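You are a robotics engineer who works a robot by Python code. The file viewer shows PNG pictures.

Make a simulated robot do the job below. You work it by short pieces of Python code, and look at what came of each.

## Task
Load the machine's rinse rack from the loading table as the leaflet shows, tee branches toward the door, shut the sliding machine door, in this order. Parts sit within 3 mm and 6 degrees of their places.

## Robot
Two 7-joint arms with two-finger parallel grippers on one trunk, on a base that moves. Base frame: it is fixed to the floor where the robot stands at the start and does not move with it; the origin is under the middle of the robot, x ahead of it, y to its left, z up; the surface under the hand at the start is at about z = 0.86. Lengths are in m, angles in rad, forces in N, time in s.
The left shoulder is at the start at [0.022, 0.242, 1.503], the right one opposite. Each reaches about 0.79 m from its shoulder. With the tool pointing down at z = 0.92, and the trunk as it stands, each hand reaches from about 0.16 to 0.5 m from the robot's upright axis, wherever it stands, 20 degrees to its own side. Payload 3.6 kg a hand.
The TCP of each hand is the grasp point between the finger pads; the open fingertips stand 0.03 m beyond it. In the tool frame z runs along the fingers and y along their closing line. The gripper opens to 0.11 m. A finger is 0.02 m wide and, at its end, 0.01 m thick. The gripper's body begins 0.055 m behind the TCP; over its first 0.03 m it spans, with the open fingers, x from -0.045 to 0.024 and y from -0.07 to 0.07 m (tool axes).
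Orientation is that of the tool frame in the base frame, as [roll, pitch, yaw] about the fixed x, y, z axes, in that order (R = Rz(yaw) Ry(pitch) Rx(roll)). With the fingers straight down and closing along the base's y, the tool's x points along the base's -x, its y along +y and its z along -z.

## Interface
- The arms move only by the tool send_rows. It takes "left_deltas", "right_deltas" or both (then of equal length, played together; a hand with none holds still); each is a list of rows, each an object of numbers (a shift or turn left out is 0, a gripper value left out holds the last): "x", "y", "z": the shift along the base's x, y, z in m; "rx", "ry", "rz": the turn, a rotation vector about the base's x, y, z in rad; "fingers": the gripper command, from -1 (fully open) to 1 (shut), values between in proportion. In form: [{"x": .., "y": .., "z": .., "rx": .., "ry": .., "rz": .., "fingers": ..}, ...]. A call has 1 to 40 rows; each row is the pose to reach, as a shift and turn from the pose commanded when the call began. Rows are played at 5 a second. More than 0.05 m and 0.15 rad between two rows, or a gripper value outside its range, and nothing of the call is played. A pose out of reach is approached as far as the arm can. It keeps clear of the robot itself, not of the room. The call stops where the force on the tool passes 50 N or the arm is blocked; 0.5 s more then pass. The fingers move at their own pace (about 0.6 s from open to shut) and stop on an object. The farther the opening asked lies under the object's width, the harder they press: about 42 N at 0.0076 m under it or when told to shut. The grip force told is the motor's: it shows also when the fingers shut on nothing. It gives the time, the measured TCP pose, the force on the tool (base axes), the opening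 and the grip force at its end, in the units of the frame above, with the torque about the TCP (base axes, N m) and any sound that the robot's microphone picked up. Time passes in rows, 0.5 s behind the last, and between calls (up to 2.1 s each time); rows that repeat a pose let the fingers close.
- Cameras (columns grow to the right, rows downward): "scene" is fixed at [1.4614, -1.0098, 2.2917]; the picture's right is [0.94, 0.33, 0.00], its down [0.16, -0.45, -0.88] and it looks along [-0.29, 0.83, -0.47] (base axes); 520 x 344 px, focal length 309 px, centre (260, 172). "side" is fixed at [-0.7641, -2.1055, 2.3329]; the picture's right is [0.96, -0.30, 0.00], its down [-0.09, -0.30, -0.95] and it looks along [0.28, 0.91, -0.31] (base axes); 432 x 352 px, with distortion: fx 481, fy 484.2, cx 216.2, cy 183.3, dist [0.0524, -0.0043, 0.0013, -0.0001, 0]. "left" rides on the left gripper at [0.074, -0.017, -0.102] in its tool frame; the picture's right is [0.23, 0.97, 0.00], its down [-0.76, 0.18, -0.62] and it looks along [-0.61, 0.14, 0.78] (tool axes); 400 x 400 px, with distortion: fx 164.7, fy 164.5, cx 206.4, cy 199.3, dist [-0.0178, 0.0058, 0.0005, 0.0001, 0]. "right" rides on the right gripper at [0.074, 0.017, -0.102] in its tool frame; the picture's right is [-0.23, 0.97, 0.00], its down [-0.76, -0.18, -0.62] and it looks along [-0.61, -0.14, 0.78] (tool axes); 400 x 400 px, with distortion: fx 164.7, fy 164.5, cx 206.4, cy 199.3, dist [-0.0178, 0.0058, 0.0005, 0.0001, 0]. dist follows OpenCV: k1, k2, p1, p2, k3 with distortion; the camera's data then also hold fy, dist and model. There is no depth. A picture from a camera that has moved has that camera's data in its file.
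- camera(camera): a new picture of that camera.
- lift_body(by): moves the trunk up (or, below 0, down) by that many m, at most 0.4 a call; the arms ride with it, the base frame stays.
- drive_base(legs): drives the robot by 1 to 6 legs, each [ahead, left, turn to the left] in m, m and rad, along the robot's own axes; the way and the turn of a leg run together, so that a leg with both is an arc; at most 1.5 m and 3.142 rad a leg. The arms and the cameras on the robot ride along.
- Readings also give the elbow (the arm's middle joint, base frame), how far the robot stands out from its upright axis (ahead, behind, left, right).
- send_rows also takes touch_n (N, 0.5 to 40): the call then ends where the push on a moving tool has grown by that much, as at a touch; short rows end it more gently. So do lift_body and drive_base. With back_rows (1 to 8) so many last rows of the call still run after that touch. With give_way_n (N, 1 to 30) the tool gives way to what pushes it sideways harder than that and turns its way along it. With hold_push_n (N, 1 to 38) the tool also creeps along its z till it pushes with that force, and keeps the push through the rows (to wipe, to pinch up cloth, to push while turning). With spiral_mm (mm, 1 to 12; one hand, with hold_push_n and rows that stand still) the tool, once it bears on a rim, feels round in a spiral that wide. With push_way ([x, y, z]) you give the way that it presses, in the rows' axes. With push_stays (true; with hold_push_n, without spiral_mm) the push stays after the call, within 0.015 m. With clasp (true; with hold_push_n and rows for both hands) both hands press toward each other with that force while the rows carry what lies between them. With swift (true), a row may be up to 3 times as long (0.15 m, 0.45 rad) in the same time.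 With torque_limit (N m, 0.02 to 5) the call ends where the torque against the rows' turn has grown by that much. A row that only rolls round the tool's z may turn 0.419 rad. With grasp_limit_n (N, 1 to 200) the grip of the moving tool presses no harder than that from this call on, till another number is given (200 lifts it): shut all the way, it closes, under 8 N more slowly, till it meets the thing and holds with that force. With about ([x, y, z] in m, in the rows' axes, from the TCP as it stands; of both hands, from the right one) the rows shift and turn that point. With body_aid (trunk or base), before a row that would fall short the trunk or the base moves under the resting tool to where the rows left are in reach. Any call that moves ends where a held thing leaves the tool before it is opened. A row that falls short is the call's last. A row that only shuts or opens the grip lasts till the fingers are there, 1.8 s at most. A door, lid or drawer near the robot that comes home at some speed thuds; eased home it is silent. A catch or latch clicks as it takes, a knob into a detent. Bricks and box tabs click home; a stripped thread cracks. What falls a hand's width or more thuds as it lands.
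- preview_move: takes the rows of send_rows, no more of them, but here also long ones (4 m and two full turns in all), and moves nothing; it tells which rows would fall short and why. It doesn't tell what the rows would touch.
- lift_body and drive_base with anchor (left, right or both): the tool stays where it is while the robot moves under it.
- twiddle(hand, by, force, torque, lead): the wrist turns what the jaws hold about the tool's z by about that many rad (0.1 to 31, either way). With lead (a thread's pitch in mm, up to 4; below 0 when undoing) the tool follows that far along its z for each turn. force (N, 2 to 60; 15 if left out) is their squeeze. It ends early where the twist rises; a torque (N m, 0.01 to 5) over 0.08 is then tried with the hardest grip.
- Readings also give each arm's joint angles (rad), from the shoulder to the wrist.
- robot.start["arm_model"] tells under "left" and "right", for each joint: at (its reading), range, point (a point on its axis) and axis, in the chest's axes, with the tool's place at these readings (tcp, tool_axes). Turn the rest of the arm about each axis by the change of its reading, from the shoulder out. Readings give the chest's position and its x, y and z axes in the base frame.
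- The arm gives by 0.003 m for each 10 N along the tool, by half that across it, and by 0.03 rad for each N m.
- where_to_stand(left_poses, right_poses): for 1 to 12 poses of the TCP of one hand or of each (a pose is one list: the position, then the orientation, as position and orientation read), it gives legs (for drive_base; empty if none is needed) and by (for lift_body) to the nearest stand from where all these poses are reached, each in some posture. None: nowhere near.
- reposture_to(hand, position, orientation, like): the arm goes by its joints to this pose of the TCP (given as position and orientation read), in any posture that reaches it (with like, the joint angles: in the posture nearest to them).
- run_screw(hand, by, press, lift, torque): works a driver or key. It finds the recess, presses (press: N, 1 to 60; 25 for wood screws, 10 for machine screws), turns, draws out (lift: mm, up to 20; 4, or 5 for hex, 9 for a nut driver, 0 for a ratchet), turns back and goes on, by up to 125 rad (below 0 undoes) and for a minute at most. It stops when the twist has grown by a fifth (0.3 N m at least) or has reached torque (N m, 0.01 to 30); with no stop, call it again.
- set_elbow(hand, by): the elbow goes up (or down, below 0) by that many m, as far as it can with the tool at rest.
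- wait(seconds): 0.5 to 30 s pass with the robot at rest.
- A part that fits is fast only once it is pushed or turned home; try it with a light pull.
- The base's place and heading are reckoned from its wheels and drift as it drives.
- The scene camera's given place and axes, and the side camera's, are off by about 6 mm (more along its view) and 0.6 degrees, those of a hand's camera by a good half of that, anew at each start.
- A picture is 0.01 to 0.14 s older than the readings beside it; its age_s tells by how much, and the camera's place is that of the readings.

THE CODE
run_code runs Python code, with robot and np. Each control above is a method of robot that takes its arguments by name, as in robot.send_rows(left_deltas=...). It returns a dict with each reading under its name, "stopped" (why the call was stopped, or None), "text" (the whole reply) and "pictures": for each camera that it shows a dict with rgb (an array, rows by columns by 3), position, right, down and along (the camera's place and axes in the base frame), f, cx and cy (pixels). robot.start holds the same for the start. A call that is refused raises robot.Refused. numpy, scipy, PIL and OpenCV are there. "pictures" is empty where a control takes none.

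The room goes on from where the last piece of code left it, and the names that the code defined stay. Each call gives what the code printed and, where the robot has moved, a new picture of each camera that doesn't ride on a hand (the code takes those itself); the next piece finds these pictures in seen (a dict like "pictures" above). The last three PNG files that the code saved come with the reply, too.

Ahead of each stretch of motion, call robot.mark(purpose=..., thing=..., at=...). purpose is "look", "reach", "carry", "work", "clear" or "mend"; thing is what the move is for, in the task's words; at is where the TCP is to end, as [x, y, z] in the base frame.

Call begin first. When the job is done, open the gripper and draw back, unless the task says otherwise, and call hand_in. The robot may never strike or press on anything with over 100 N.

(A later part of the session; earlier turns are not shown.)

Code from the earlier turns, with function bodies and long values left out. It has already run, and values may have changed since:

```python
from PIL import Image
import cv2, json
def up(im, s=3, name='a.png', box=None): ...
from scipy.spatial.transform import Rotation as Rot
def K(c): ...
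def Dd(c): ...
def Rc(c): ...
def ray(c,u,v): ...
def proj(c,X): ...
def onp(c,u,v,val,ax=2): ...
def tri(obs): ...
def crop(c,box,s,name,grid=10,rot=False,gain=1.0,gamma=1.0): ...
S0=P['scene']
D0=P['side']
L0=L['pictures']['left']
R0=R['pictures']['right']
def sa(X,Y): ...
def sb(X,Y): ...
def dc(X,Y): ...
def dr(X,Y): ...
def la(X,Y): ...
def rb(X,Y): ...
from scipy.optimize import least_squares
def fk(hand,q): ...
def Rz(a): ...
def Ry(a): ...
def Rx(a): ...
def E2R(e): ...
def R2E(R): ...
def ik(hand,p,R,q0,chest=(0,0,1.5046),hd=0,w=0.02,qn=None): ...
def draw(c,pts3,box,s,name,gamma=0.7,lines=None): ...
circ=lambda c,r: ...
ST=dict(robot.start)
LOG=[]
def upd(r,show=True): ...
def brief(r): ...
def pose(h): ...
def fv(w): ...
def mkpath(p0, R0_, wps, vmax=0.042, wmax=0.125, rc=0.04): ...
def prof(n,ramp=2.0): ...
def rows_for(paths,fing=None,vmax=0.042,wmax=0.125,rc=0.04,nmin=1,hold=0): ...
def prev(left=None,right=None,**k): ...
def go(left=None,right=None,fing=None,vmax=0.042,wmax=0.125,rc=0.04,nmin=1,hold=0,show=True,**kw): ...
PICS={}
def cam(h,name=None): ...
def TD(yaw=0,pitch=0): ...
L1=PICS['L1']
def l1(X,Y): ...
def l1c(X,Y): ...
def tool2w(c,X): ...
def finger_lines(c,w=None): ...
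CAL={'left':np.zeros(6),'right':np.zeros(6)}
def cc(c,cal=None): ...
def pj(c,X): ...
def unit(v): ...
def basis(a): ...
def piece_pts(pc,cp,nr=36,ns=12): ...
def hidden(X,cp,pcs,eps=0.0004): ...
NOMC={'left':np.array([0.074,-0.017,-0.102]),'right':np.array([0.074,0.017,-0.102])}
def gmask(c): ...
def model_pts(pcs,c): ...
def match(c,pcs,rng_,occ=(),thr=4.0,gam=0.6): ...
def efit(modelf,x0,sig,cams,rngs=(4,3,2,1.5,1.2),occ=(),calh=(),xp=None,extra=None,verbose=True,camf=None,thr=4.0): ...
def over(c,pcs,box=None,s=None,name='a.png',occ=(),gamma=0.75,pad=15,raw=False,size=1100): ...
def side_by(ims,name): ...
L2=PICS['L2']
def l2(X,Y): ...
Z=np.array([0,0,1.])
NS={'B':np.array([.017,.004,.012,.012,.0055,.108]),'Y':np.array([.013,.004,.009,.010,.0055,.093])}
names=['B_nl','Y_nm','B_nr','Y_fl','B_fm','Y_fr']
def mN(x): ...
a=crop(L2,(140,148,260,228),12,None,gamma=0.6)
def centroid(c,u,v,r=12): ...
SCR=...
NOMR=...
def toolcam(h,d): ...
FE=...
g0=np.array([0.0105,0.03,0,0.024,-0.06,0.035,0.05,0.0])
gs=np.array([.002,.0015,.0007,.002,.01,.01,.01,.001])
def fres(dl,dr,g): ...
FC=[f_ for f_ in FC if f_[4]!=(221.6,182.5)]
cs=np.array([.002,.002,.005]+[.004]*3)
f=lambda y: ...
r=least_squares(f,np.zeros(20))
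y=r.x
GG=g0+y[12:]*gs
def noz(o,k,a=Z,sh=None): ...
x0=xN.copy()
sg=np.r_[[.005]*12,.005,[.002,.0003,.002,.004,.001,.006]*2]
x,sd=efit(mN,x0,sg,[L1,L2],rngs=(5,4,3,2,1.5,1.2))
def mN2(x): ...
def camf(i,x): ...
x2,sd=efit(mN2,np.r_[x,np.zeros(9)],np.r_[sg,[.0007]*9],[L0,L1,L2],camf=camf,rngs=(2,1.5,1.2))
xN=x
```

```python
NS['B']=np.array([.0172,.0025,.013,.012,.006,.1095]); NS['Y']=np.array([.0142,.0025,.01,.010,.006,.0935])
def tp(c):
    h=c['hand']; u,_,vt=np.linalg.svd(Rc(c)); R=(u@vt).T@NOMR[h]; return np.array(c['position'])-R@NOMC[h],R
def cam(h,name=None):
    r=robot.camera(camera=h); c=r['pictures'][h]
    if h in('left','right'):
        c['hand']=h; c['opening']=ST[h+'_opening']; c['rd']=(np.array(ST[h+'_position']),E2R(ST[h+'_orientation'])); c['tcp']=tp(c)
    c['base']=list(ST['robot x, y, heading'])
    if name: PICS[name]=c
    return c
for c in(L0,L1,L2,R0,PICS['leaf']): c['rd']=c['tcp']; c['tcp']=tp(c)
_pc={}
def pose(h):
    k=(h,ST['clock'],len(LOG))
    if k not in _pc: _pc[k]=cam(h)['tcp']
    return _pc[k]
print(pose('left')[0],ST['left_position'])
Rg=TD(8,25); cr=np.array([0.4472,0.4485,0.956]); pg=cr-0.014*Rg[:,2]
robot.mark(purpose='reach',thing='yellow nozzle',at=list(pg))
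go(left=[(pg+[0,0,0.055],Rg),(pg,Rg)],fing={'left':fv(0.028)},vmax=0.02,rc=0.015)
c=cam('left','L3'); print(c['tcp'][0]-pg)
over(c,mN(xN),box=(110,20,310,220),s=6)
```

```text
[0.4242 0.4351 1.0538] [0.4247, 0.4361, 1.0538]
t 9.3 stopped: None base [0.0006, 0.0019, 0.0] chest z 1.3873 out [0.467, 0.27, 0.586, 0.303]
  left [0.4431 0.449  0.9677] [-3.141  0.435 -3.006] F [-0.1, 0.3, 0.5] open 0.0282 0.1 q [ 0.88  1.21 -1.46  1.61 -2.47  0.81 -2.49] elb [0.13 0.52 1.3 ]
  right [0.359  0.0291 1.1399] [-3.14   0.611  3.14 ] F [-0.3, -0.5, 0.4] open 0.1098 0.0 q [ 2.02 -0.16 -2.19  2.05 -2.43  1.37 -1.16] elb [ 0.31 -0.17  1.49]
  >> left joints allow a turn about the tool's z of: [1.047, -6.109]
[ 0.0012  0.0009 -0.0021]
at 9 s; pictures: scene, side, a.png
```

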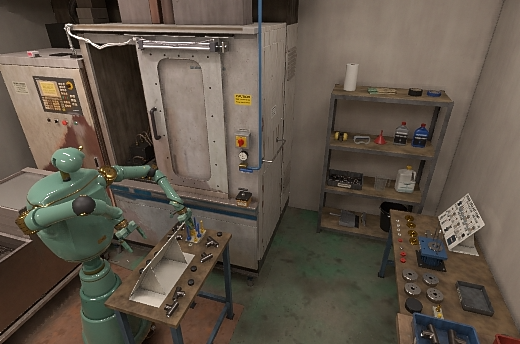

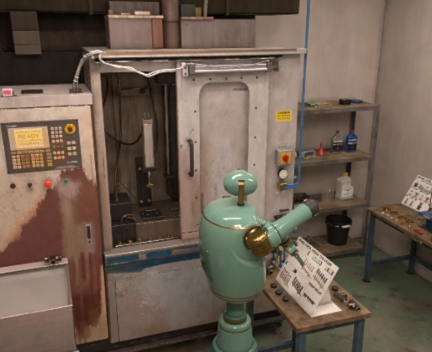

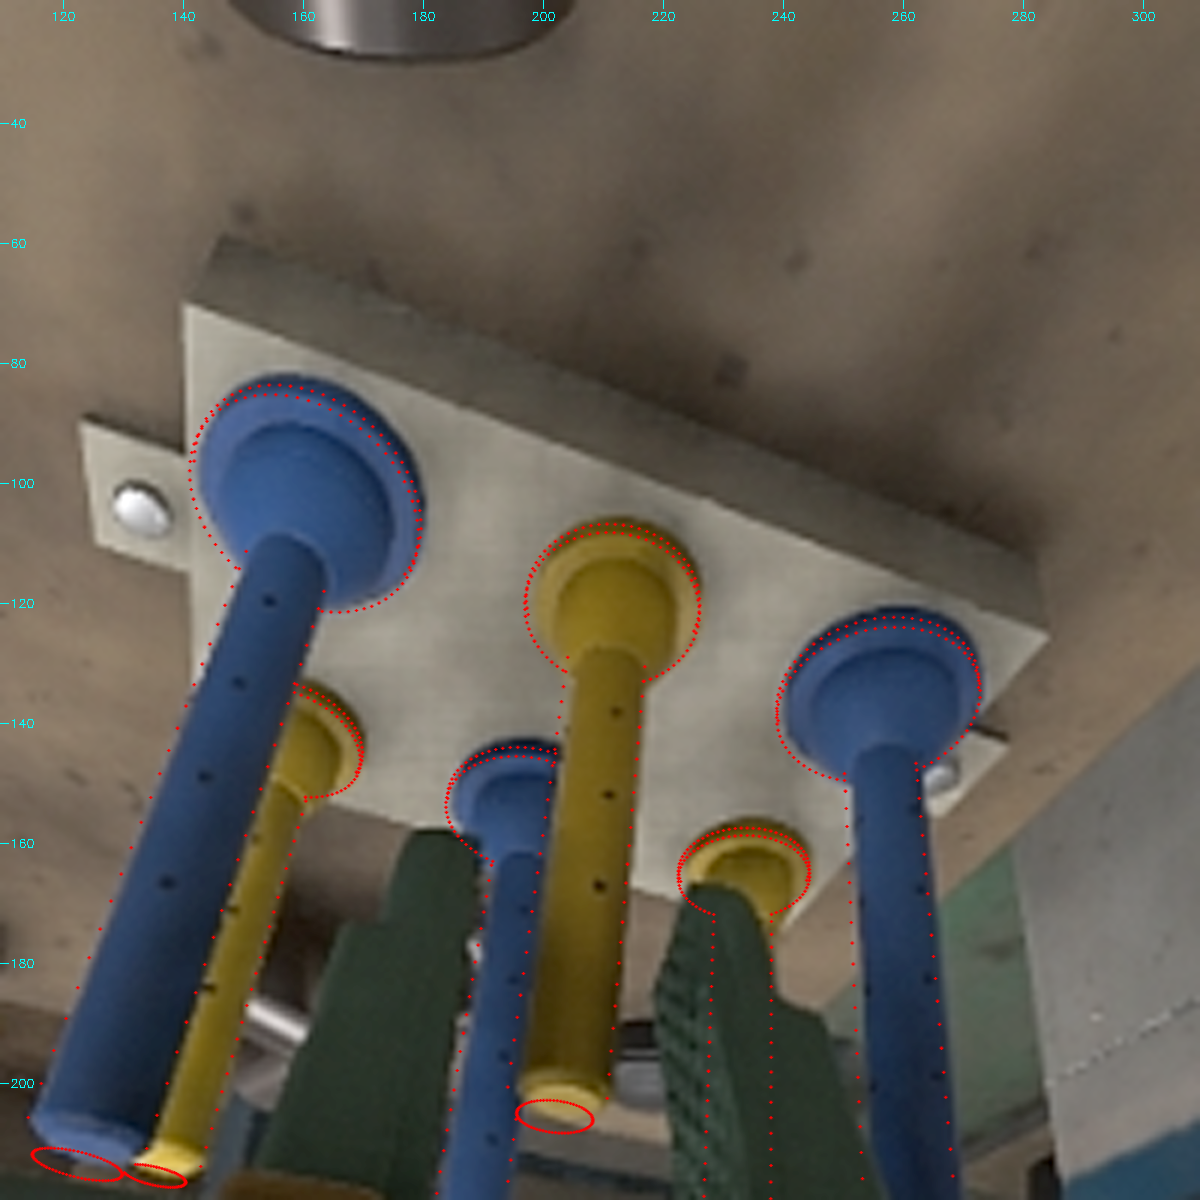

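```python
L3=PICS['L3']
cl=[L0,L1,L2,L3]
def camf(i,x):
    c=cc(cl[i]); c=dict(c); c['position']=c['position']+x[25+3*i:28+3*i]; return c
sg=np.r_[[.005]*12,.005,[.002,.002,.002,.004,.001,.006]*2]
x0=xN.copy(); x0[14]=x0[20]=.004
x2,sd=efit(mN2,np.r_[x0,np.zeros(12)],np.r_[sg,[.0007]*12],cl,camf=camf,rngs=(3,2,1.5,1.2)); print(x2[:25],'\n',x2[25:].reshape(-1,3)*1000)
for c in cl: print((c['rd'][0]-c['tcp'][0])*1000, Rot.from_matrix(c['rd'][1]@c['tcp'][1].T).as_rotvec()*1000)
# FK from joints
def fkw(h,r=None):
    r=r or ST; a,b,pts=fk(h,r[h+'_joint angles']); A=np.array(r['chest axes']).T; return np.array(r['chest position'])+A@a
print(fkw('left'),L3['tcp'][0],L3['rd'][0])
print([cam('left')['position'] for i in range(3)])
c=camf(3,x2);over(c,mN(x2),box=(110,20,310,220),s=6,raw=True)
p,R=L3['tcp']; print('stem in tool',R.T@(np.array([x2[2],x2[3],0.956])-p-x2[34:37]))
```

```text
fit n,med px [(693, 0.32), (665, 0.22), (543, 0.17), (286, 0.19)]
[0.4456 0.4983 0.4476 0.4492 0.4487 0.3996 0.4981 0.5001 0.4987 0.4505 0.5006 0.4011 0.8802 0.0168 0.0039 0.013  0.012  0.0057 0.1101 0.0143 0.0001 0.01
 0.01   0.0061 0.0927] 
 [[-0.0291 -0.4623  0.1586]
 [-0.4815  0.3478 -0.4258]
 [-0.1273  0.4582 -0.7595]
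 [ 0.6902 -0.3836  1.0292]]
[1.9574 0.1134 1.7104] [ 0.6251 -1.3628 -0.5939]
[-1.3764 -0.1372  0.8077] [-1.0972  1.0359  0.2187]
[0.4958 0.9589 0.0134] [-0.1187 -0.0146  0.115 ]
[0.5705 0.4617 1.082 ] [-0.1694  0.3573  0.3628]
[0.4421 0.4492 0.966 ] [0.4425 0.4485 0.9666] [0.4431 0.449  0.9677]
[array([0.3357, 0.4169, 1.0279]), array([0.3357, 0.4169, 1.0279]), array([0.3357, 0.4169, 1.0279])]
stem in tool [0.0009 0.0004 0.0124]
at 9 s; pictures: a.png
```

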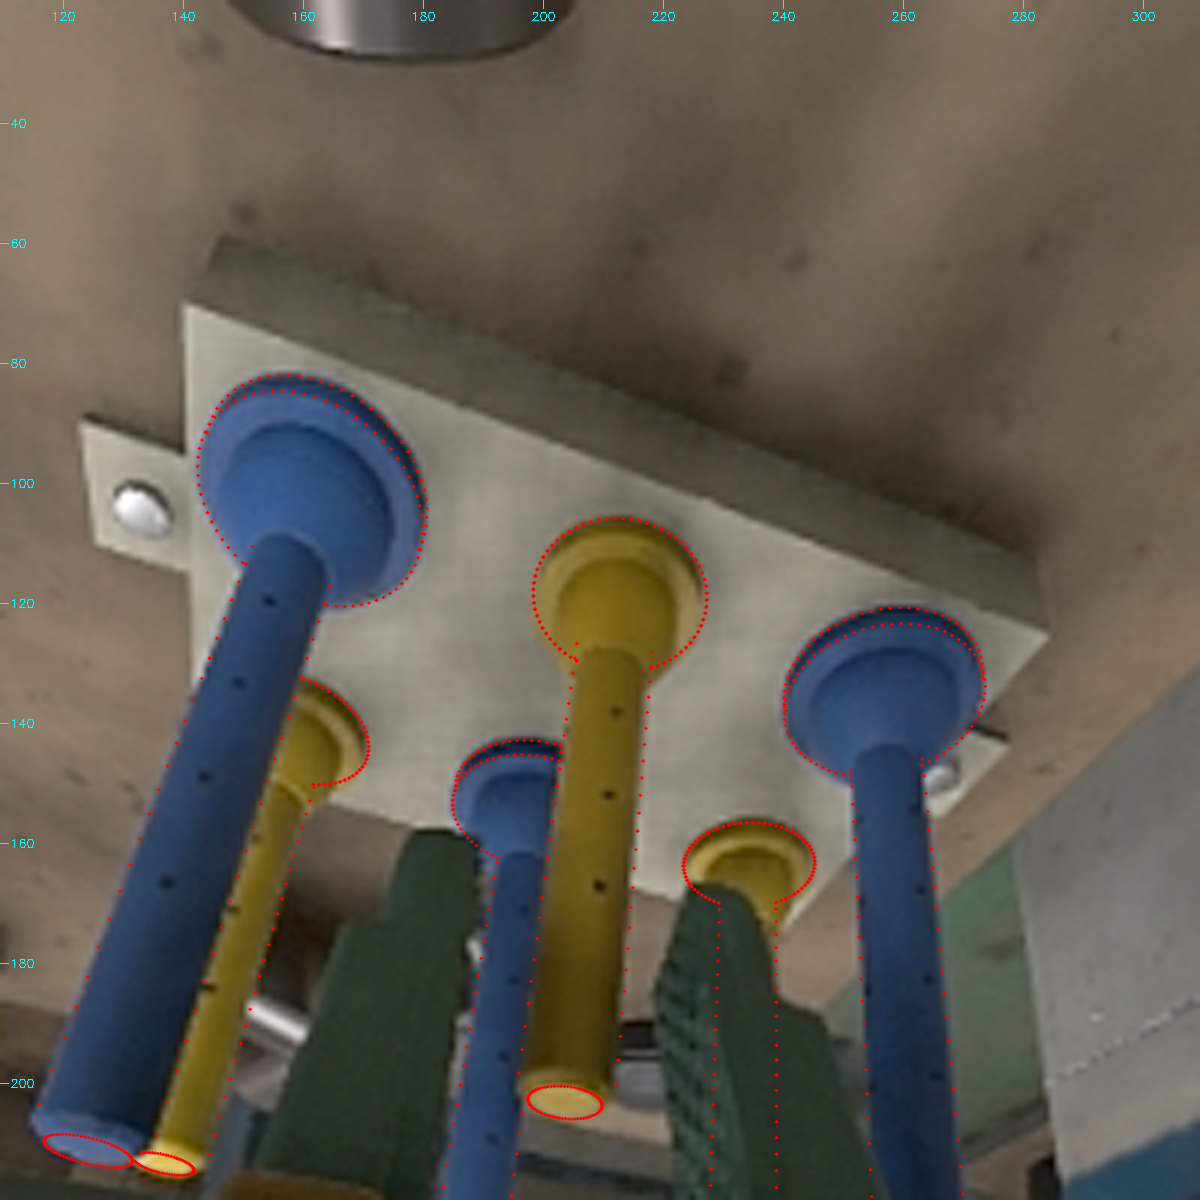

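```python
NS['B']=np.array([.017,.004,.013,.012,.006,.110]); NS['Y']=np.array([.014,.004,.01,.010,.006,.0935])
EST={}; PRED={}
def fuse(h):
    c=robot.camera(camera=h)['pictures'][h]; c['hand']=h; a,Ra=tp(c); b,Rb=np.array(ST[h+'_position']),E2R(ST[h+'_orientation'])
    p=(a+b)/2; R=Rot.from_matrix(np.array([Ra,Rb])).mean().as_matrix()
    if PRED.get(h) is not None:
        pp,Rp=PRED[h]
        if np.linalg.norm(pp-p)<0.0025: p=0.5*p+0.5*pp
    EST[h]=(p,R,len(LOG)); PRED[h]=None
def pose(h):
    if h not in EST or EST[h][2]!=len(LOG): fuse(h)
    return EST[h][0].copy(),EST[h][1].copy()
def cam(h,name=None):
    c=robot.camera(camera=h)['pictures'][h]
    if h in('left','right'):
        p,R=pose(h); c['hand']=h; c['opening']=ST[h+'_opening']; c['tcp']=(p,R)
        c['position']=p+R@NOMC[h]; c['right'],c['down'],c['along']=NOMR[h]@R.T
    c['base']=list(ST['robot x, y, heading'])
    if name: PICS[name]=c
    return c
def send(rw,show=True,**kw):
    pre={h:pose(h) for h in('left','right')}
    r=robot.send_rows(**rw,**kw); upd(r,show)
    for h in pre:
        p,R=pre[h]
        if h+'_deltas' in rw:
            l=rw[h+'_deltas'][-1]; PRED[h]=None if (r['stopped'] or 'hold_push_n' in kw) else (p+np.array([l.get(k,0) for k in'xyz']),R)
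        else: PRED[h]=(p,R)
    return r
def go(left=None,right=None,fing=None,vmax=0.042,wmax=0.125,rc=0.04,nmin=1,hold=0,show=True,**kw):
    paths={h:w for h,w in(('left',left),('right',right)) if w}
    rw=rows_for(paths,fing,vmax,wmax,rc,nmin,hold)
    assert len(next(iter(rw.values())))<=40, len(next(iter(rw.values())))
    return send(rw,show,**kw)
def grip(h,v,n=1,**kw): return send({h+'_deltas':[{'fingers':v}]*n},**kw)
grip('left',1)
c=cam('left','L4')
p,R=pose('left')
robot.mark(purpose='carry',thing='yellow nozzle',at=list(p+[0,0,0.045]))
go(left=[(p+[0,0,0.045],R)],vmax=0.015)
c2=cam('left','L5')
side_by([crop(c,(150,80,270,220),6,None,gamma=.8),crop(c2,(150,80,270,220),6,None,gamma=.8)],'a.png')
```

```text
t 9.9 stopped: None base [0.0006, 0.0019, 0.0] chest z 1.3873 out [0.466, 0.27, 0.586, 0.303]
  left [0.4434 0.4492 0.9682] [-3.139  0.435 -3.006] F [-0.2, -0.9, -0.3] open 0.0108 41.8 q [ 0.88  1.21 -1.46  1.61 -2.46  0.81 -2.49] elb [0.13 0.52 1.3 ]
  right [0.3591 0.0291 1.1398] [-3.14   0.611  3.14 ] F [-0.8, 0.4, -0.4] open 0.1098 0.0 q [ 2.02 -0.16 -2.19  2.05 -2.43  1.37 -1.16] elb [ 0.31 -0.17  1.49]
  >> left joints allow a turn about the tool's z of: [1.047, -6.109]
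t 11.2 stopped: None base [0.0006, 0.0019, 0.0] chest z 1.3873 out [0.466, 0.27, 0.597, 0.303]
  left [0.4434 0.4493 1.0135] [-3.139  0.435 -3.006] F [0.1, -0.4, 0.0] open 0.0108 42.4 q [ 0.95  1.28 -1.44  1.72 -2.43  0.91 -2.56] elb [0.12 0.53 1.32]
  right [0.3591 0.0291 1.1398] [-3.14   0.611  3.14 ] F [-0.7, -0.7, 0.3] open 0.1098 0.1 q [ 2.02 -0.16 -2.19  2.05 -2.43  1.37 -1.16] elb [ 0.31 -0.17  1.49]
  >> left joints allow a turn about the tool's z of: [0.524, -6.109]
at 11 s; pictures: scene, side, a.png
```

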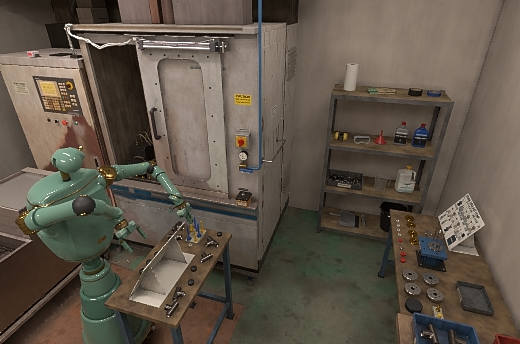

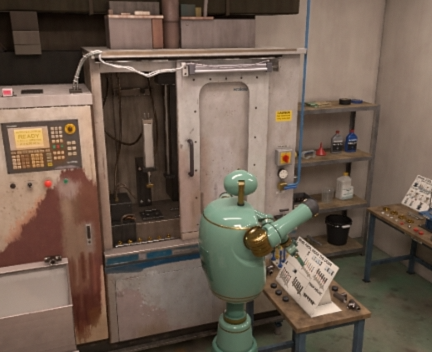

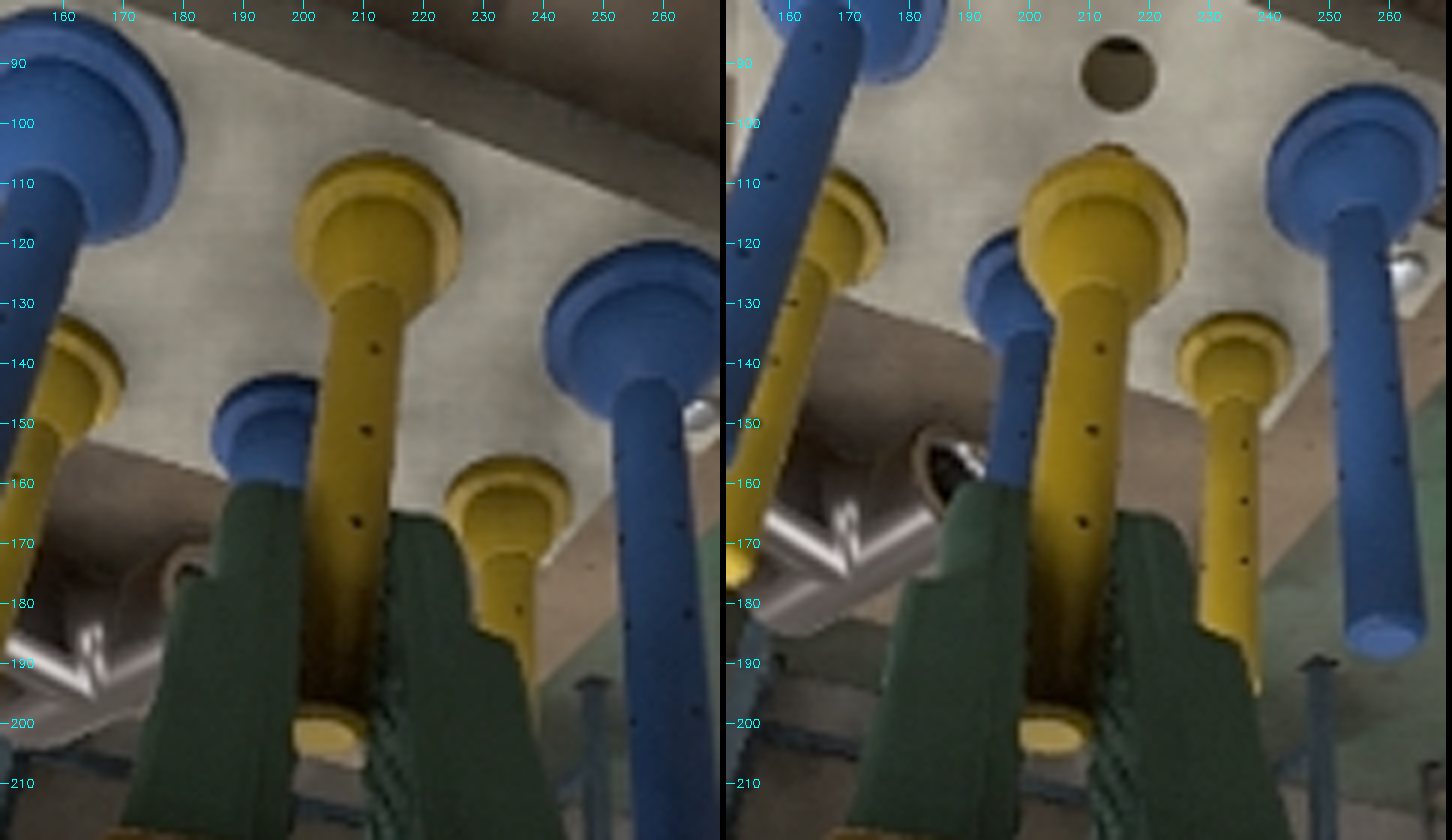

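```python
L4,L5=PICS['L4'],PICS['L5']
def noz(o,k,a=Z,sh=None,stub=0):
    rf,tf,rc,hc,rs,Ln=NS[k] if sh is None else sh; o=np.array(o,float)
    p=[(o,a,0,tf,rf,rf,'0'),(o,a,tf,tf+.001,rf,rf,'n1') if k=='B' else (o,a,tf,tf+hc,rc,rs,''),(o,a,tf,tf+hc,rc,rs,''),(o,a,tf+hc+.004,Ln-.0015,rs,rs,'s'),(o,a,Ln-.0015,Ln,rs,rs-.0015,'1')]
    p[1]=(o,a,0,tf,rf,rf,'1n')
    if stub: p.append((o,a,-stub,0,.005,.006,'0'))
    return p
def tilt(a,b): return unit([a,b,1])
def fit_held_noz(c,k,o0,stub=0):
    p,R=c['tcp']; Ln=NS[k][5]
    m=lambda x:noz(x[:3],k,tilt(x[3],x[4]),stub=stub)
    ex=lambda x:np.array([((x[:3]+tilt(x[3],x[4])*(Ln-.015)-p)@R[:,1])/0.0003])
    x,sd=efit(m,np.r_[o0,0,0],[.001,.001,.001,.01,.01],[c],rngs=(3,2,1.5,1.2),extra=ex)
    o=R.T@(x[:3]-p); a=R.T@tilt(x[3],x[4]); print('held',x,sd*1000,'tool',o,a); return o,a,m(x)
o,a,m=fit_held_noz(L4,'Y',[0.4476,0.4492,0.8802]); i1=over(L4,m,name=None,size=700)
o,a,m=fit_held_noz(L5,'Y',[0.4476,0.4492,0.9252]); i2=over(L5,m,name=None,size=700)
HELD={'left':(o,a,'Y')}
hm=lambda x:[(x[:3],Z,0,0.001,x[3],x[3],'0n')]
xh,sd=efit(hm,[0.4476,0.4492,0.8802,.0065],[.002,.002,.0003,.002],[L5],rngs=(2,1.5,1.2)); print('hole',xh)
p,R=L5['tcp']; ob=p+R@o
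for sl in(.014,.016,.018,.020): print(sl,[pj(cc(L5),ob+[-r*.99,-r*.1,-sl])[0] for r in(.005,.006)])
side_by([i1,i2],'a.png')
# clearance model
ENV={'table':((.25,-.2,.83),(.72,.57,.895)),'leg1':((.27,.47,0),(.32,.53,.83)),'leg2':((.28,-.19,0),(.34,-.13,.83)),'leg3':((.62,.48,0),(.68,.54,.83)),'leg4':((.64,-.18,0),(.70,-.12,.83)),
'holder':((.43,.38,.86),(.52,.52,.992)),'sill':((-.63,.785,0.0),(.76,.87,.945)),'jambL':((-.66,.85,0),(-.556,.885,2.2)),'cab':((-1.5,.82,0),(-.62,1.5,1.95)),'door':((-.10,.845,0),(.76,.89,2.2)),'handle':((-.045,.79,1.38),(-.01,.85,1.64)),
'sw':((.53,.76,.94),(.72,.87,1.55)),'tank':((-2,-.6,0),(-.9,.8,.95)),'blk1':((-.6,1.015,.8),(.3,1.6,1.035)),'blk2':((-.6,1.085,.8),(-.39,1.4,1.22)),'mach':((-.62,.87,0),(.76,2,.85))}
for i in range(9):
    ENV['leaf%d'%i]=((.36+.0167*i,-.14,.86),(.56,.29,.86+.03*(i+1)))
def bdist(X,b):
    d=np.maximum(np.maximum(np.array(b[0])-X,X-np.array(b[1])),0); return np.linalg.norm(d,axis=1)
def arm_spheres(h,q,chest,hd,held=0.0):
    a,b,pts=fk(h,q); Rb=Rz(hd); W=lambda X:np.atleast_2d(X)@Rb.T+chest; S=[]
    def seg(A,B,r,nm,n=6):
        for t in np.linspace(0,1,n): S.append((*W(A+(B-A)*t)[0],r,nm))
    seg(pts[1],pts[3],.06,'upper');seg(pts[3],pts[5],.048,'fore',8);seg(pts[5],pts[5],.06,'wrist',1);seg(pts[5],a-.085*b[:,2],.05,'wr2',3)
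    seg(a+b@[-.01,-.045,-.075],a+b@[-.01,.045,-.075],.035,'body',4); seg(a+b@NOMC[h],a+b@NOMC[h],.028,'cam',1); seg(a+b@[0,0,-.04],a+b@[0,0,.015],.02,'fing',3)
    if held: 
        P_=W(a)[0]; S.append((*(P_-[0,0,held]),.017,'held'))
    return S
def body_spheres(x,y,hd,cz):
    S=[(x,y,.1,.275,'base'),(x,y,.45,.18,'col'),(x,y,.8,.13,'col')]
    for dz,w,r in((-.36,.0,.17),(-.2,.05,.17),(-.02,.11,.16)):
        for s in(-1,1): S.append((x-s*w*np.sin(hd),y+s*w*np.cos(hd),cz+dz,r,'chest'))
    return S
def clear(S,skip=()):
    X=np.array([s[:3] for s in S]); r=np.array([s[3] for s in S]); o=[]
    for k,b in ENV.items():
        if k in skip: continue
        d=bdist(X,b)-r; i=d.argmin(); o.append((round(float(d[i]),3),k,S[i][4]))
    return sorted(o)
def leg_to(b0,b1):
    # arc leg (ahead,left,turn) for a constant twist from pose b0 to b1
    d=Rz(-b0[2])@np.array([b1[0]-b0[0],b1[1]-b0[1],0]); t=b1[2]-b0[2]
    if abs(t)<1e-6: return [float(d[0]),float(d[1]),0.]
    V=np.array([[np.sin(t),-(1-np.cos(t))],[1-np.cos(t),np.sin(t)]])/t; v=np.linalg.solve(V,d[:2]); return [float(v[0]),float(v[1]),float(t)]
def along(b0,leg,u):
    t=leg[2]*u; V=np.eye(2) if abs(t)<1e-6 else np.array([[np.sin(t),-(1-np.cos(t))],[1-np.cos(t),np.sin(t)]])/t
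    d=Rz(b0[2])[:2,:2]@V@(np.array(leg[:2])*u); return np.array([b0[0]+d[0],b0[1]+d[1],b0[2]+t])
def check_drive(b0,bs,qs=None,cz=None,held=(0,0),n=4):
    qs=qs or {h:ST[h+'_joint angles'] for h in('left','right')}; cz=cz or ST['chest position'][2]; best={}
    for j,b1 in enumerate(bs):
        lg=leg_to(b0,b1)
        for u in np.linspace(0,1,13):
            b=along(b0,lg,u); ch=np.array([b[0],b[1],cz])
            for nm,S in(('B',body_spheres(*b,cz)),('L',arm_spheres('left',qs['left'],ch,b[2],held[0])),('R',arm_spheres('right',qs['right'],ch,b[2],held[1]))):
                for d,k,w in clear(S)[:3]:
                    key=(nm,k[:4])
                    if key not in best or d<best[key][0]: best[key]=(d,nm,w,k,round(j+u,2))
        b0=b1
    print(sorted(best.values())[:n])
rad=np.radians
for B in [(0.02,0.25,rad(35)),(0.0,0.28,rad(40)),(0.03,0.30,rad(45))]:
    q,e,er,pts=ik('right',[0.443,0.396,0.985],TD(35,25),[1.0,0.8,-1.6,1.5,-2.4,1.0,-2.0],chest=(B[0],B[1],1.387),hd=B[2]); print(B,q.round(2),round(e,4),pts[3],clear(arm_spheres('right',q,np.array([B[0],B[1],1.387]),B[2]),skip=('holder',))[:2])
    ql,e,er,pts=ik('left',[0.36,0.22,1.16],TD(0,25),ST['left_joint angles'],chest=(0,0,1.387)); 
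    check_drive((0,0,0),[B],{'left':ql,'right':ST['right_joint angles']},held=(.1,0))
print(ql,pts[3])
```

```text
fit n,med px [(60, 0.16)]
held [ 0.4471  0.4492  0.8794  0.0026 -0.0016] [0.3337 0.1494 0.5268 8.3619 3.8294] tool [0.0336 0.0002 0.0817] [-0.4237 -0.0038 -0.9058]
fit n,med px [(57, 0.12)]
held [ 0.4472  0.4492  0.924  -0.0025 -0.001 ] [0.3164 0.1417 0.4735 7.2857 3.6939] tool [0.0334 0.0001 0.0823] [-0.4189 -0.0025 -0.908 ]
fit n,med px [(36, 0.05)]
hole [0.4465 0.4484 0.8802 0.0068]
0.014 [array([214.8108, 105.4033]), array([215.093 , 104.4967])]
0.016 [array([214.9427, 104.188 ]), array([215.2241, 103.2804])]
0.018 [array([215.0732, 102.9864]), array([215.3536, 102.0778])]
0.02 [array([215.2023, 101.7982]), array([215.4818, 100.8886])]
(0.02, 0.25, np.float64(0.6108652381980153)) [ 1.25  0.53 -1.93  1.8  -2.85  1.34 -1.89] 0.0 [0.4688 0.1069 1.2849] [(0.022, 'leaf6', 'body'), (0.024, 'leaf5', 'body')]
[(-0.001, 'L', 'upper', 'handle', np.float64(0.92)), (0.015, 'L', 'upper', 'door', np.float64(1.0)), (0.034, 'B', 'base', 'leg2', np.float64(0.0)), (0.058, 'B', 'base', 'leg1', np.float64(1.0))]
(0.0, 0.28, np.float64(0.6981317007977318)) [ 1.37  0.69 -2.11  1.92 -2.85  1.23 -1.73] 0.0001 [0.4759 0.1301 1.3175] [(0.022, 'leaf6', 'body'), (0.024, 'leaf5', 'body')]
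[(0.004, 'L', 'upper', 'handle', np.float64(0.75)), (0.019, 'L', 'upper', 'door', np.float64(0.92)), (0.034, 'B', 'base', 'leg2', np.float64(0.0)), (0.055, 'B', 'base', 'leg1', np.float64(1.0))]
(0.03, 0.3, np.float64(0.7853981633974483)) [ 1.66  0.56 -2.56  2.09 -2.85  1.11 -1.23] 0.0064 [0.5158 0.2304 1.3843] [(0.029, 'leaf6', 'body'), (0.032, 'leaf5', 'body')]
[(0.002, 'L', 'upper', 'handle', np.float64(0.75)), (0.019, 'B', 'base', 'leg1', np.float64(1.0)), (0.02, 'L', 'upper', 'door', np.float64(0.92)), (0.034, 'B', 'base', 'leg2', np.float64(0.0))]
[ 1.3307  1.0462 -1.5242  2.4242 -2.7531  1.7781 -2.2927] [0.1962 0.497  1.3425]
at 11 s; pictures: a.png
```

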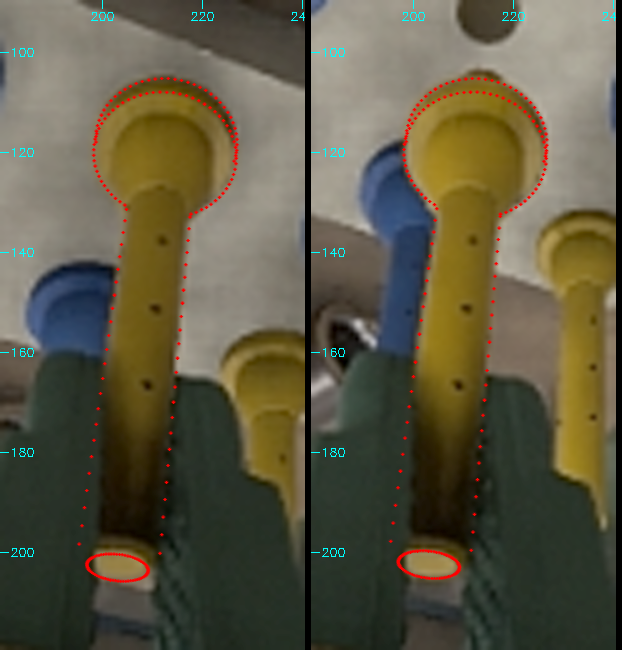

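```python
robot.mark(purpose='carry',thing='yellow nozzle',at=[0.36,0.25,1.17])
go(left=[((0.405,0.445,1.11),TD(8,25)),((0.36,0.25,1.17),TD(0,25))])
B=(0.01,0.15,rad(33)); M1=(-0.44,0.41,rad(90))
check_drive((0,0,0),[B],held=(.1,0),n=6)
q,e,er,pts=ik('right',[0.443,0.396,0.985],TD(35,25),ST['right_joint angles'],chest=(B[0],B[1],1.387),hd=B[2]); print(B,q.round(2),round(e,4),pts[3],clear(arm_spheres('right',q,np.array([B[0],B[1],1.387]),B[2]),skip=('holder',))[:4])
print(leg_to((0,0,0),B))
```

```text
t 13.7 stopped: None base [0.0006, 0.0019, 0.0] chest z 1.3872 out [0.388, 0.27, 0.583, 0.302]
  left [0.3585 0.2514 1.1699] [-3.138  0.439 -3.141] F [-0.3, 0.0, -0.6] open 0.0107 42.0 q [ 1.19  1.18 -1.32  2.48 -2.74  1.8  -2.42] elb [0.16 0.52 1.33]
  right [0.3588 0.0293 1.1399] [-3.14   0.611  3.14 ] F [-0.4, -0.9, 0.4] open 0.1098 0.1 q [ 2.02 -0.16 -2.19  2.05 -2.43  1.37 -1.16] elb [ 0.31 -0.17  1.49]
  >> left joints allow a turn about the tool's z of: [0.698, -5.585]
[(0.034, 'B', 'base', 'leg2', np.float64(0.0)), (0.08, 'L', 'held', 'leaf5', np.float64(0.0)), (0.084, 'L', 'upper', 'handle', np.float64(0.83)), (0.093, 'R', 'fing', 'leaf6', np.float64(0.17)), (0.098, 'B', 'chest', 'table', np.float64(0.58)), (0.118, 'L', 'upper', 'door', np.float64(1.0))]
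(0.01, 0.15, np.float64(0.5759586531581288)) [ 1.55  0.01 -2.36  1.36 -2.26  0.88 -1.66] 0.0 [0.4103 0.1418 1.3556] [(0.022, 'leaf6', 'body'), (0.024, 'leaf5', 'body'), (0.027, 'leaf7', 'body'), (0.036, 'leaf8', 'body')]
[0.05291891812092813, 0.14295049374523666, 0.5759586531581288]
at 14 s; pictures: scene, side
```

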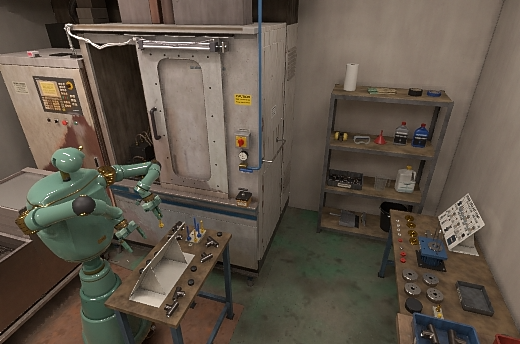

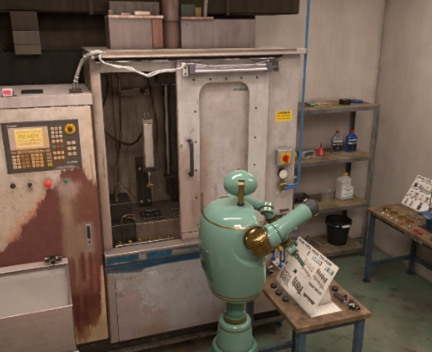

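```python
def base(): return np.array(ST['robot x, y, heading'],float)
def drive(bs,**kw):
    b=base(); legs=[]
    for b1 in bs:
        b1=np.array(b1,float); b1[2]=b[2]+((b1[2]-b[2]+np.pi)%(2*np.pi)-np.pi); legs.append(leg_to(b,b1)); b=b1
    PRED.clear(); return upd(robot.drive_base(legs=legs,**kw))
robot.mark(purpose='reach',thing='blue nozzle',at=[0.443,0.396,0.985])
drive([B])
c=cam('right','R1')
def mrest(rest,x=None):
    x=x2 if x is None else x; p=[]
    for i,n in enumerate(names):
        if n in rest: p+=noz([x[2*i],x[2*i+1],0.8802],n[0])
    return p
REST=[n for n in names if n!='Y_nm']
over(c,mrest(REST),box=(60,20,340,240),s=5)
```

```text
t 15.7 stopped: None base [0.0108, 0.151, 0.565] chest z 1.3872 out [0.388, 0.324, 0.581, 0.304]
  left [0.1771 0.5516 1.1717] [-3.141  0.438 -2.575] F [-0.2, -0.1, -0.3] open 0.0107 41.9 q [ 1.19  1.18 -1.32  2.48 -2.74  1.8  -2.42] elb [-0.13  0.68  1.33]
  right [0.2971 0.3659 1.1401] [-3.142  0.609 -2.576] F [0.0, -0.3, -0.1] open 0.1098 0.1 q [ 2.02 -0.16 -2.19  2.05 -2.43  1.37 -1.16] elb [0.37 0.18 1.49]
at 16 s; pictures: scene, side, a.png
```

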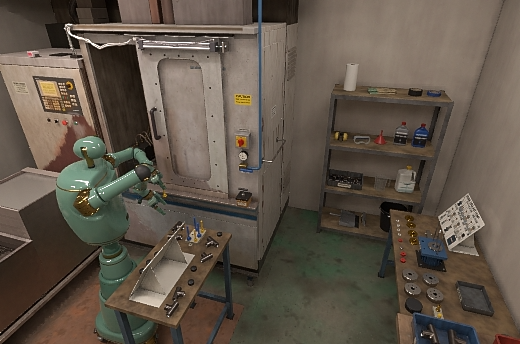

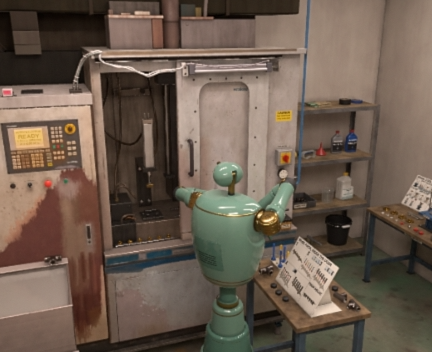

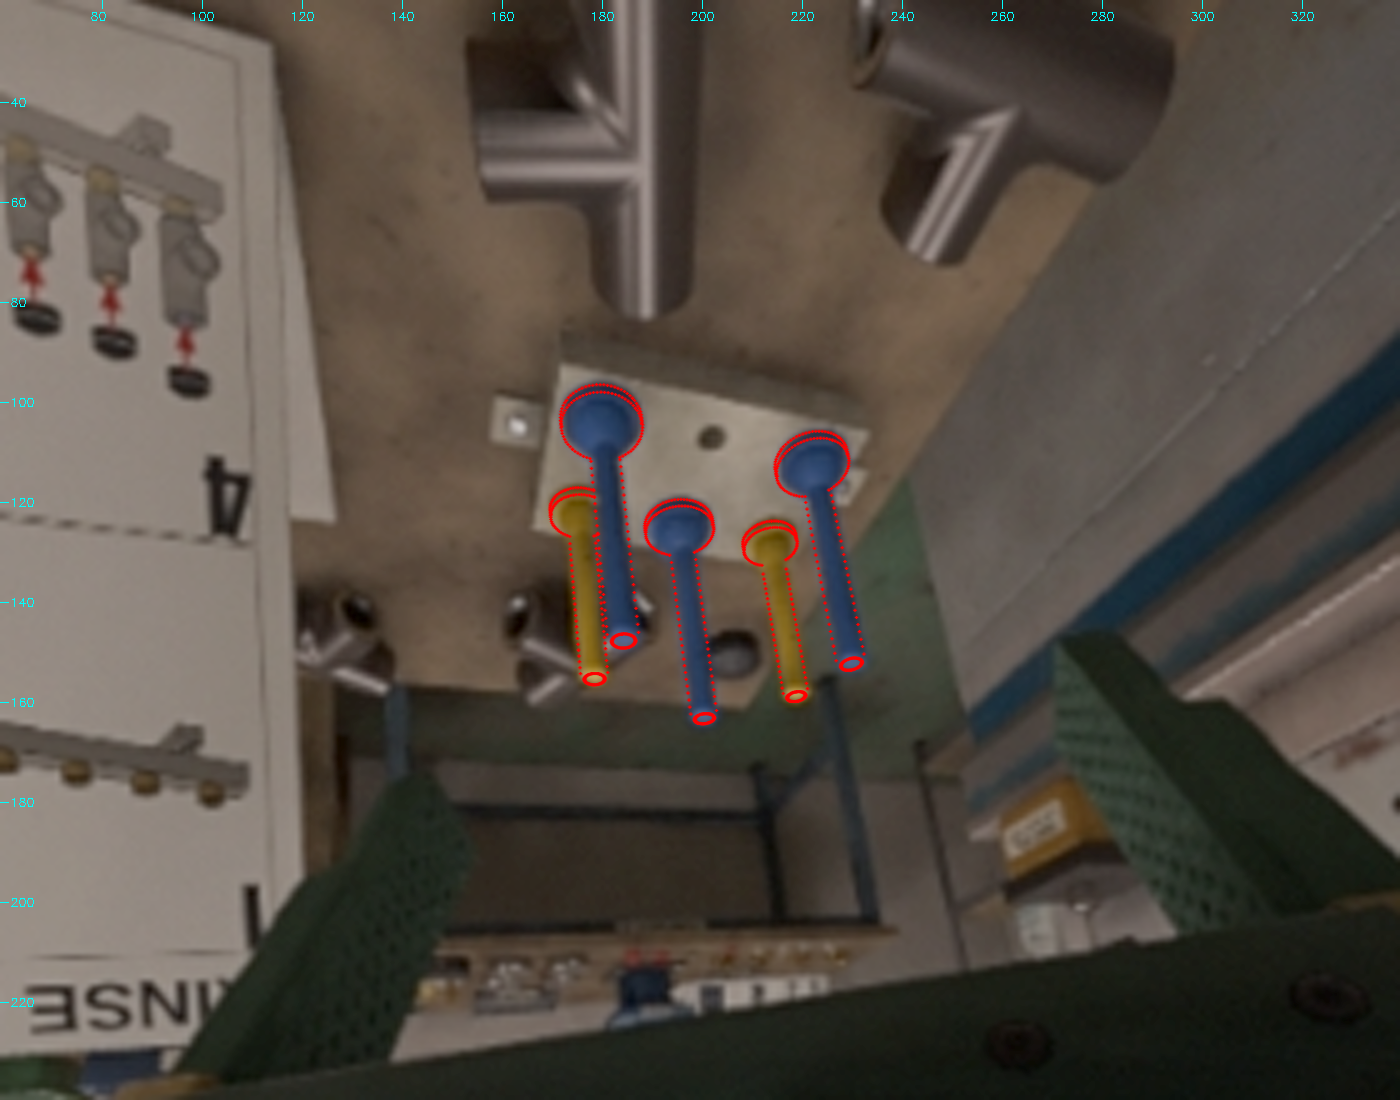

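```python
HC=np.array([0.4736,0.4498,0.8802]); HA=np.radians(1.75)
GRID={'B_nl':(-.025,.05),'Y_nm':(-.025,0),'B_nr':(-.025,-.05),'Y_fl':(.025,.05),'B_fm':(.025,0),'Y_fr':(.025,-.05)}
def hpos(x,n): return x[:3]+Rz(x[3])@np.r_[GRID[n],0]
def mH(x):
    p=[]
    for n in GRID:
        if n in REST: p+=noz(hpos(x,n),n[0])
        else: p.append((hpos(x,n),Z,0,0.001,.0068,.0068,'0n'))
    return p
xH=np.r_[HC,HA]
xH,sd=efit(mH,xH,[.005,.005,.002,.02],[PICS['R1']],rngs=(3,2,1.5,1.2)); print(xH,sd*1000,hpos(xH,'B_nr'))
Rg=TD(30,25); cr=hpos(xH,'B_nr')+[0,0,NS['B'][5]-0.018]; pg=cr-0.014*Rg[:,2]
go(right=[(pg+[0,0,0.062],Rg)],fing={'right':fv(0.03)})
c=cam('right','R2')
xH,sd=efit(mH,xH,[.005,.005,.002,.02],[c],rngs=(3,2,1.5,1.2)); print(xH,sd*1000,hpos(xH,'B_nr'))
over(c,mH(xH),box=(100,30,320,230),s=6)
```

```text
fit n,med px [(562, 0.41)]
[0.4709 0.4493 0.8806 0.0153] [0.442  0.2188 0.4059 2.6445] [0.4467 0.3989 0.8806]
t 17.6 stopped: None base [0.0109, 0.1508, 0.563] chest z 1.3876 out [0.519, 0.324, 0.583, 0.309]
  left [0.1762 0.5536 1.1725] [-3.139  0.438 -2.575] F [-0.3, 0.5, -0.2] open 0.0107 42.2 q [ 1.2   1.18 -1.31  2.48 -2.74  1.8  -2.42] elb [-0.13  0.68  1.34]
  right [0.4427 0.3965 1.0492] [-3.141  0.435 -2.617] F [0.1, 0.3, 0.2] open 0.0296 0.0 q [ 1.71  0.04 -2.29  1.52 -2.22  1.03 -1.64] elb [0.43 0.13 1.4 ]
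  >> right joints allow a turn about the tool's z of: [5.061, -1.571]
fit n,med px [(440, 0.34)]
[0.4731 0.4489 0.8788 0.0211] [0.1563 0.1187 0.2463 1.5091] [0.4492 0.3983 0.8788]
at 18 s; pictures: scene, side, a.png
```

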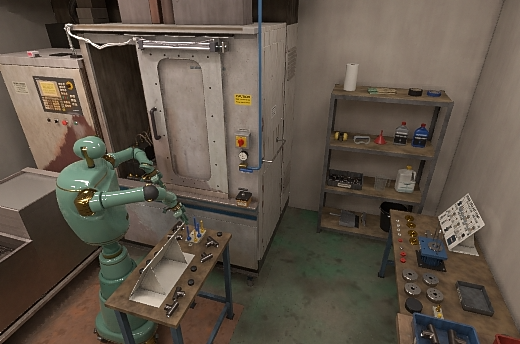

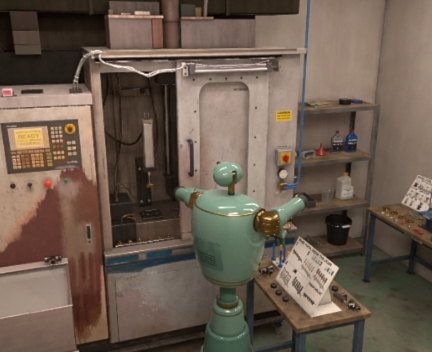

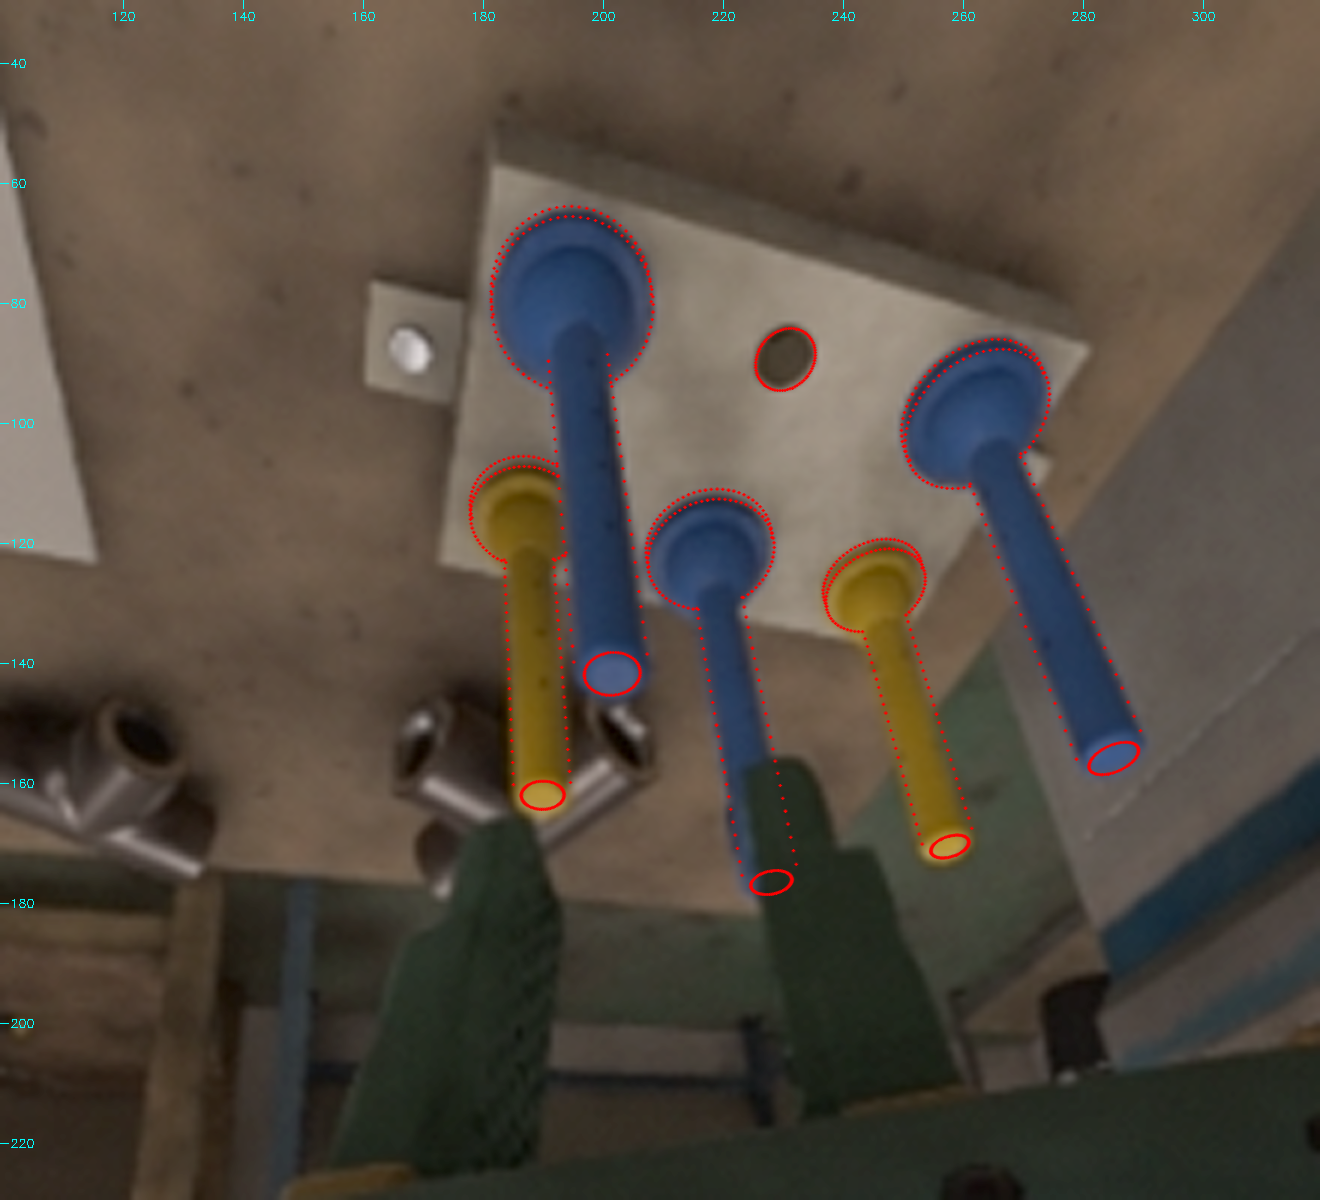

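```python
def pick_noz(h,n,Rg,tag):
    k=n[0]; o=hpos(xH,n); cr=o+[0,0,NS[k][5]-0.018]; pg=cr-0.014*Rg[:,2]
    robot.mark(purpose='reach',thing=('blue' if k=='B' else 'yellow')+' nozzle',at=list(pg))
    go(**{h:[(pg+[0,0,0.05],Rg),(pg,Rg)]},vmax=0.022,rc=0.012,show=False)
    c=cam(h,tag+'a'); p,R=c['tcp']
    x,sd=efit(lambda x:noz(x,k),o,[.002,.002,.001],[c],rngs=(3,2,1.5,1.2),occ=[q for m in REST if m!=n for q in noz(hpos(xH,m),m[0])])
    off=R.T@(x+[0,0,NS[k][5]-0.018]-p); print('stem in tool',off,'stopped',ST['stopped'],ST[h+'_ft_force'])
    if abs(off[1])>0.0018 or abs(off[0])>0.004 or ST['stopped']:
        over(c,noz(x,k)); return False
    r=grip(h,1,show=False); print('grip',r[h+'_opening'],r[h+'_grip_force'],r[h+'_ft_force'],r[h+'_moment'])
    c=cam(h,tag+'b'); oo,a,m=fit_held_noz(c,k,x); HELD[h]=(oo,a,k); over(c,m,size=700)
    REST.remove(n); return True
ok=pick_noz('right','B_nr',Rg,'R3')
```

```text
fit n,med px [(110, 0.26)]
stem in tool [0.0001 0.0008 0.0137] stopped None [0.2, -1.1, -0.4]
grip 0.0106 41.6 [-0.5, 0.6, 0.5] [0.03, 0.0, 0.0]
fit n,med px [(65, 0.18)]
held [0.4502 0.3984 0.8797 0.0027 0.0004] [0.2757 0.1624 0.4758 5.7119 4.4427] tool [ 0.0385 -0.0001  0.0975] [-0.425  -0.0005 -0.9052]
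at 20 s; pictures: scene, side, a.png
```

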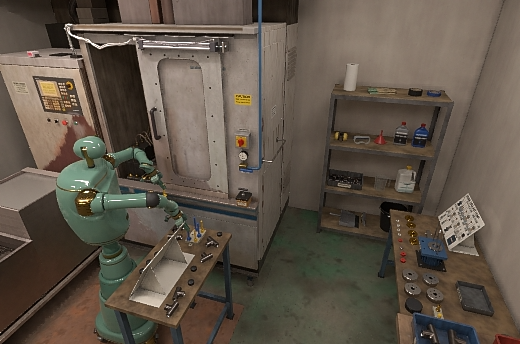

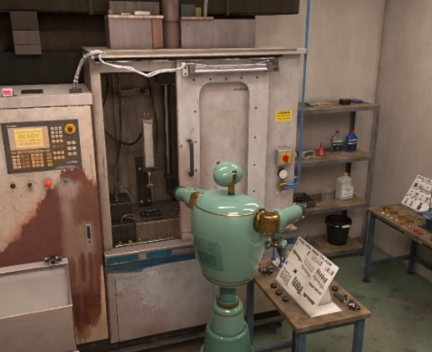

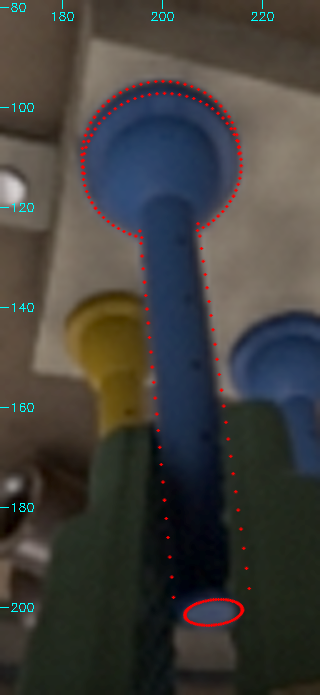

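```python
def s3(X,Y): return (S0,X/3-.33,Y/3-.33)
def d3(X,Y): return (D0,X/3-.33,Y/3-.33)
print('estop',tri([s3(210,257),d3(210,386)]))
print('red',tri([s3(195,368),d3(145,550)]),'black',tri([s3(147,360),d3(38,556)]))
print('panel TL',tri([s3(99,229),d3(7,373)]),'TR',tri([s3(222,236),d3(233,359)]),'BR',tri([s3(246,338),d3(244,503)]))
print('cab top',tri([s3(247,178),d3(275,282)]))
print('door top L',tri([s3(408,122),d3(531,187)]),'door bot R',onp(*s3(688,596),0.85,1), onp(*s3(665,160),0.85,1))
print('door L edge', [onp(*d3(*p),0.85,1) for p in[(530,250),(536,500),(543,700)]])
print('jamb', [onp(*d3(*p),0.865,1) for p in[(303,230),(322,500),(339,735)]])
s=seen['scene'];d=seen['side']
side_by([crop(s,(0,30,200,260),4,None,grid=20,gamma=.7),crop(d,(0,50,200,280),4,None,grid=20,gamma=.7)],'a.png')
```

```text
estop (array([-0.7594,  0.8039,  1.7526]), [0.008, 0.008])
red (array([-0.9097,  0.7824,  1.4402]), [0.0082, 0.0082]) black (array([-1.1029,  0.7925,  1.4411]), [0.0107, 0.0107])
panel TL (array([-1.1119,  0.7872,  1.802 ]), [0.0062, 0.0062]) TR (array([-0.7122,  0.8163,  1.8037]), [0.0049, 0.0049]) BR (array([-0.7175,  0.8059,  1.526 ]), [0.0046, 0.0046])
cab top (array([-0.6195,  0.8544,  1.944 ]), [0.0042, 0.0042])
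door top L (array([-0.0998,  0.8594,  2.1017]), [0.0168, 0.0168]) door bot R [0.5424 0.85   0.9476] [0.5461 0.85   2.0319]
door L edge [array([-0.1084,  0.85  ,  1.9948]), array([-0.1095,  0.85  ,  1.4638]), array([-0.1047,  0.85  ,  0.9934])]
jamb [array([-0.5581,  0.865 ,  2.045 ]), array([-0.5606,  0.865 ,  1.4979]), array([-0.5601,  0.865 ,  0.9647])]
at 20 s; pictures: a.png
```

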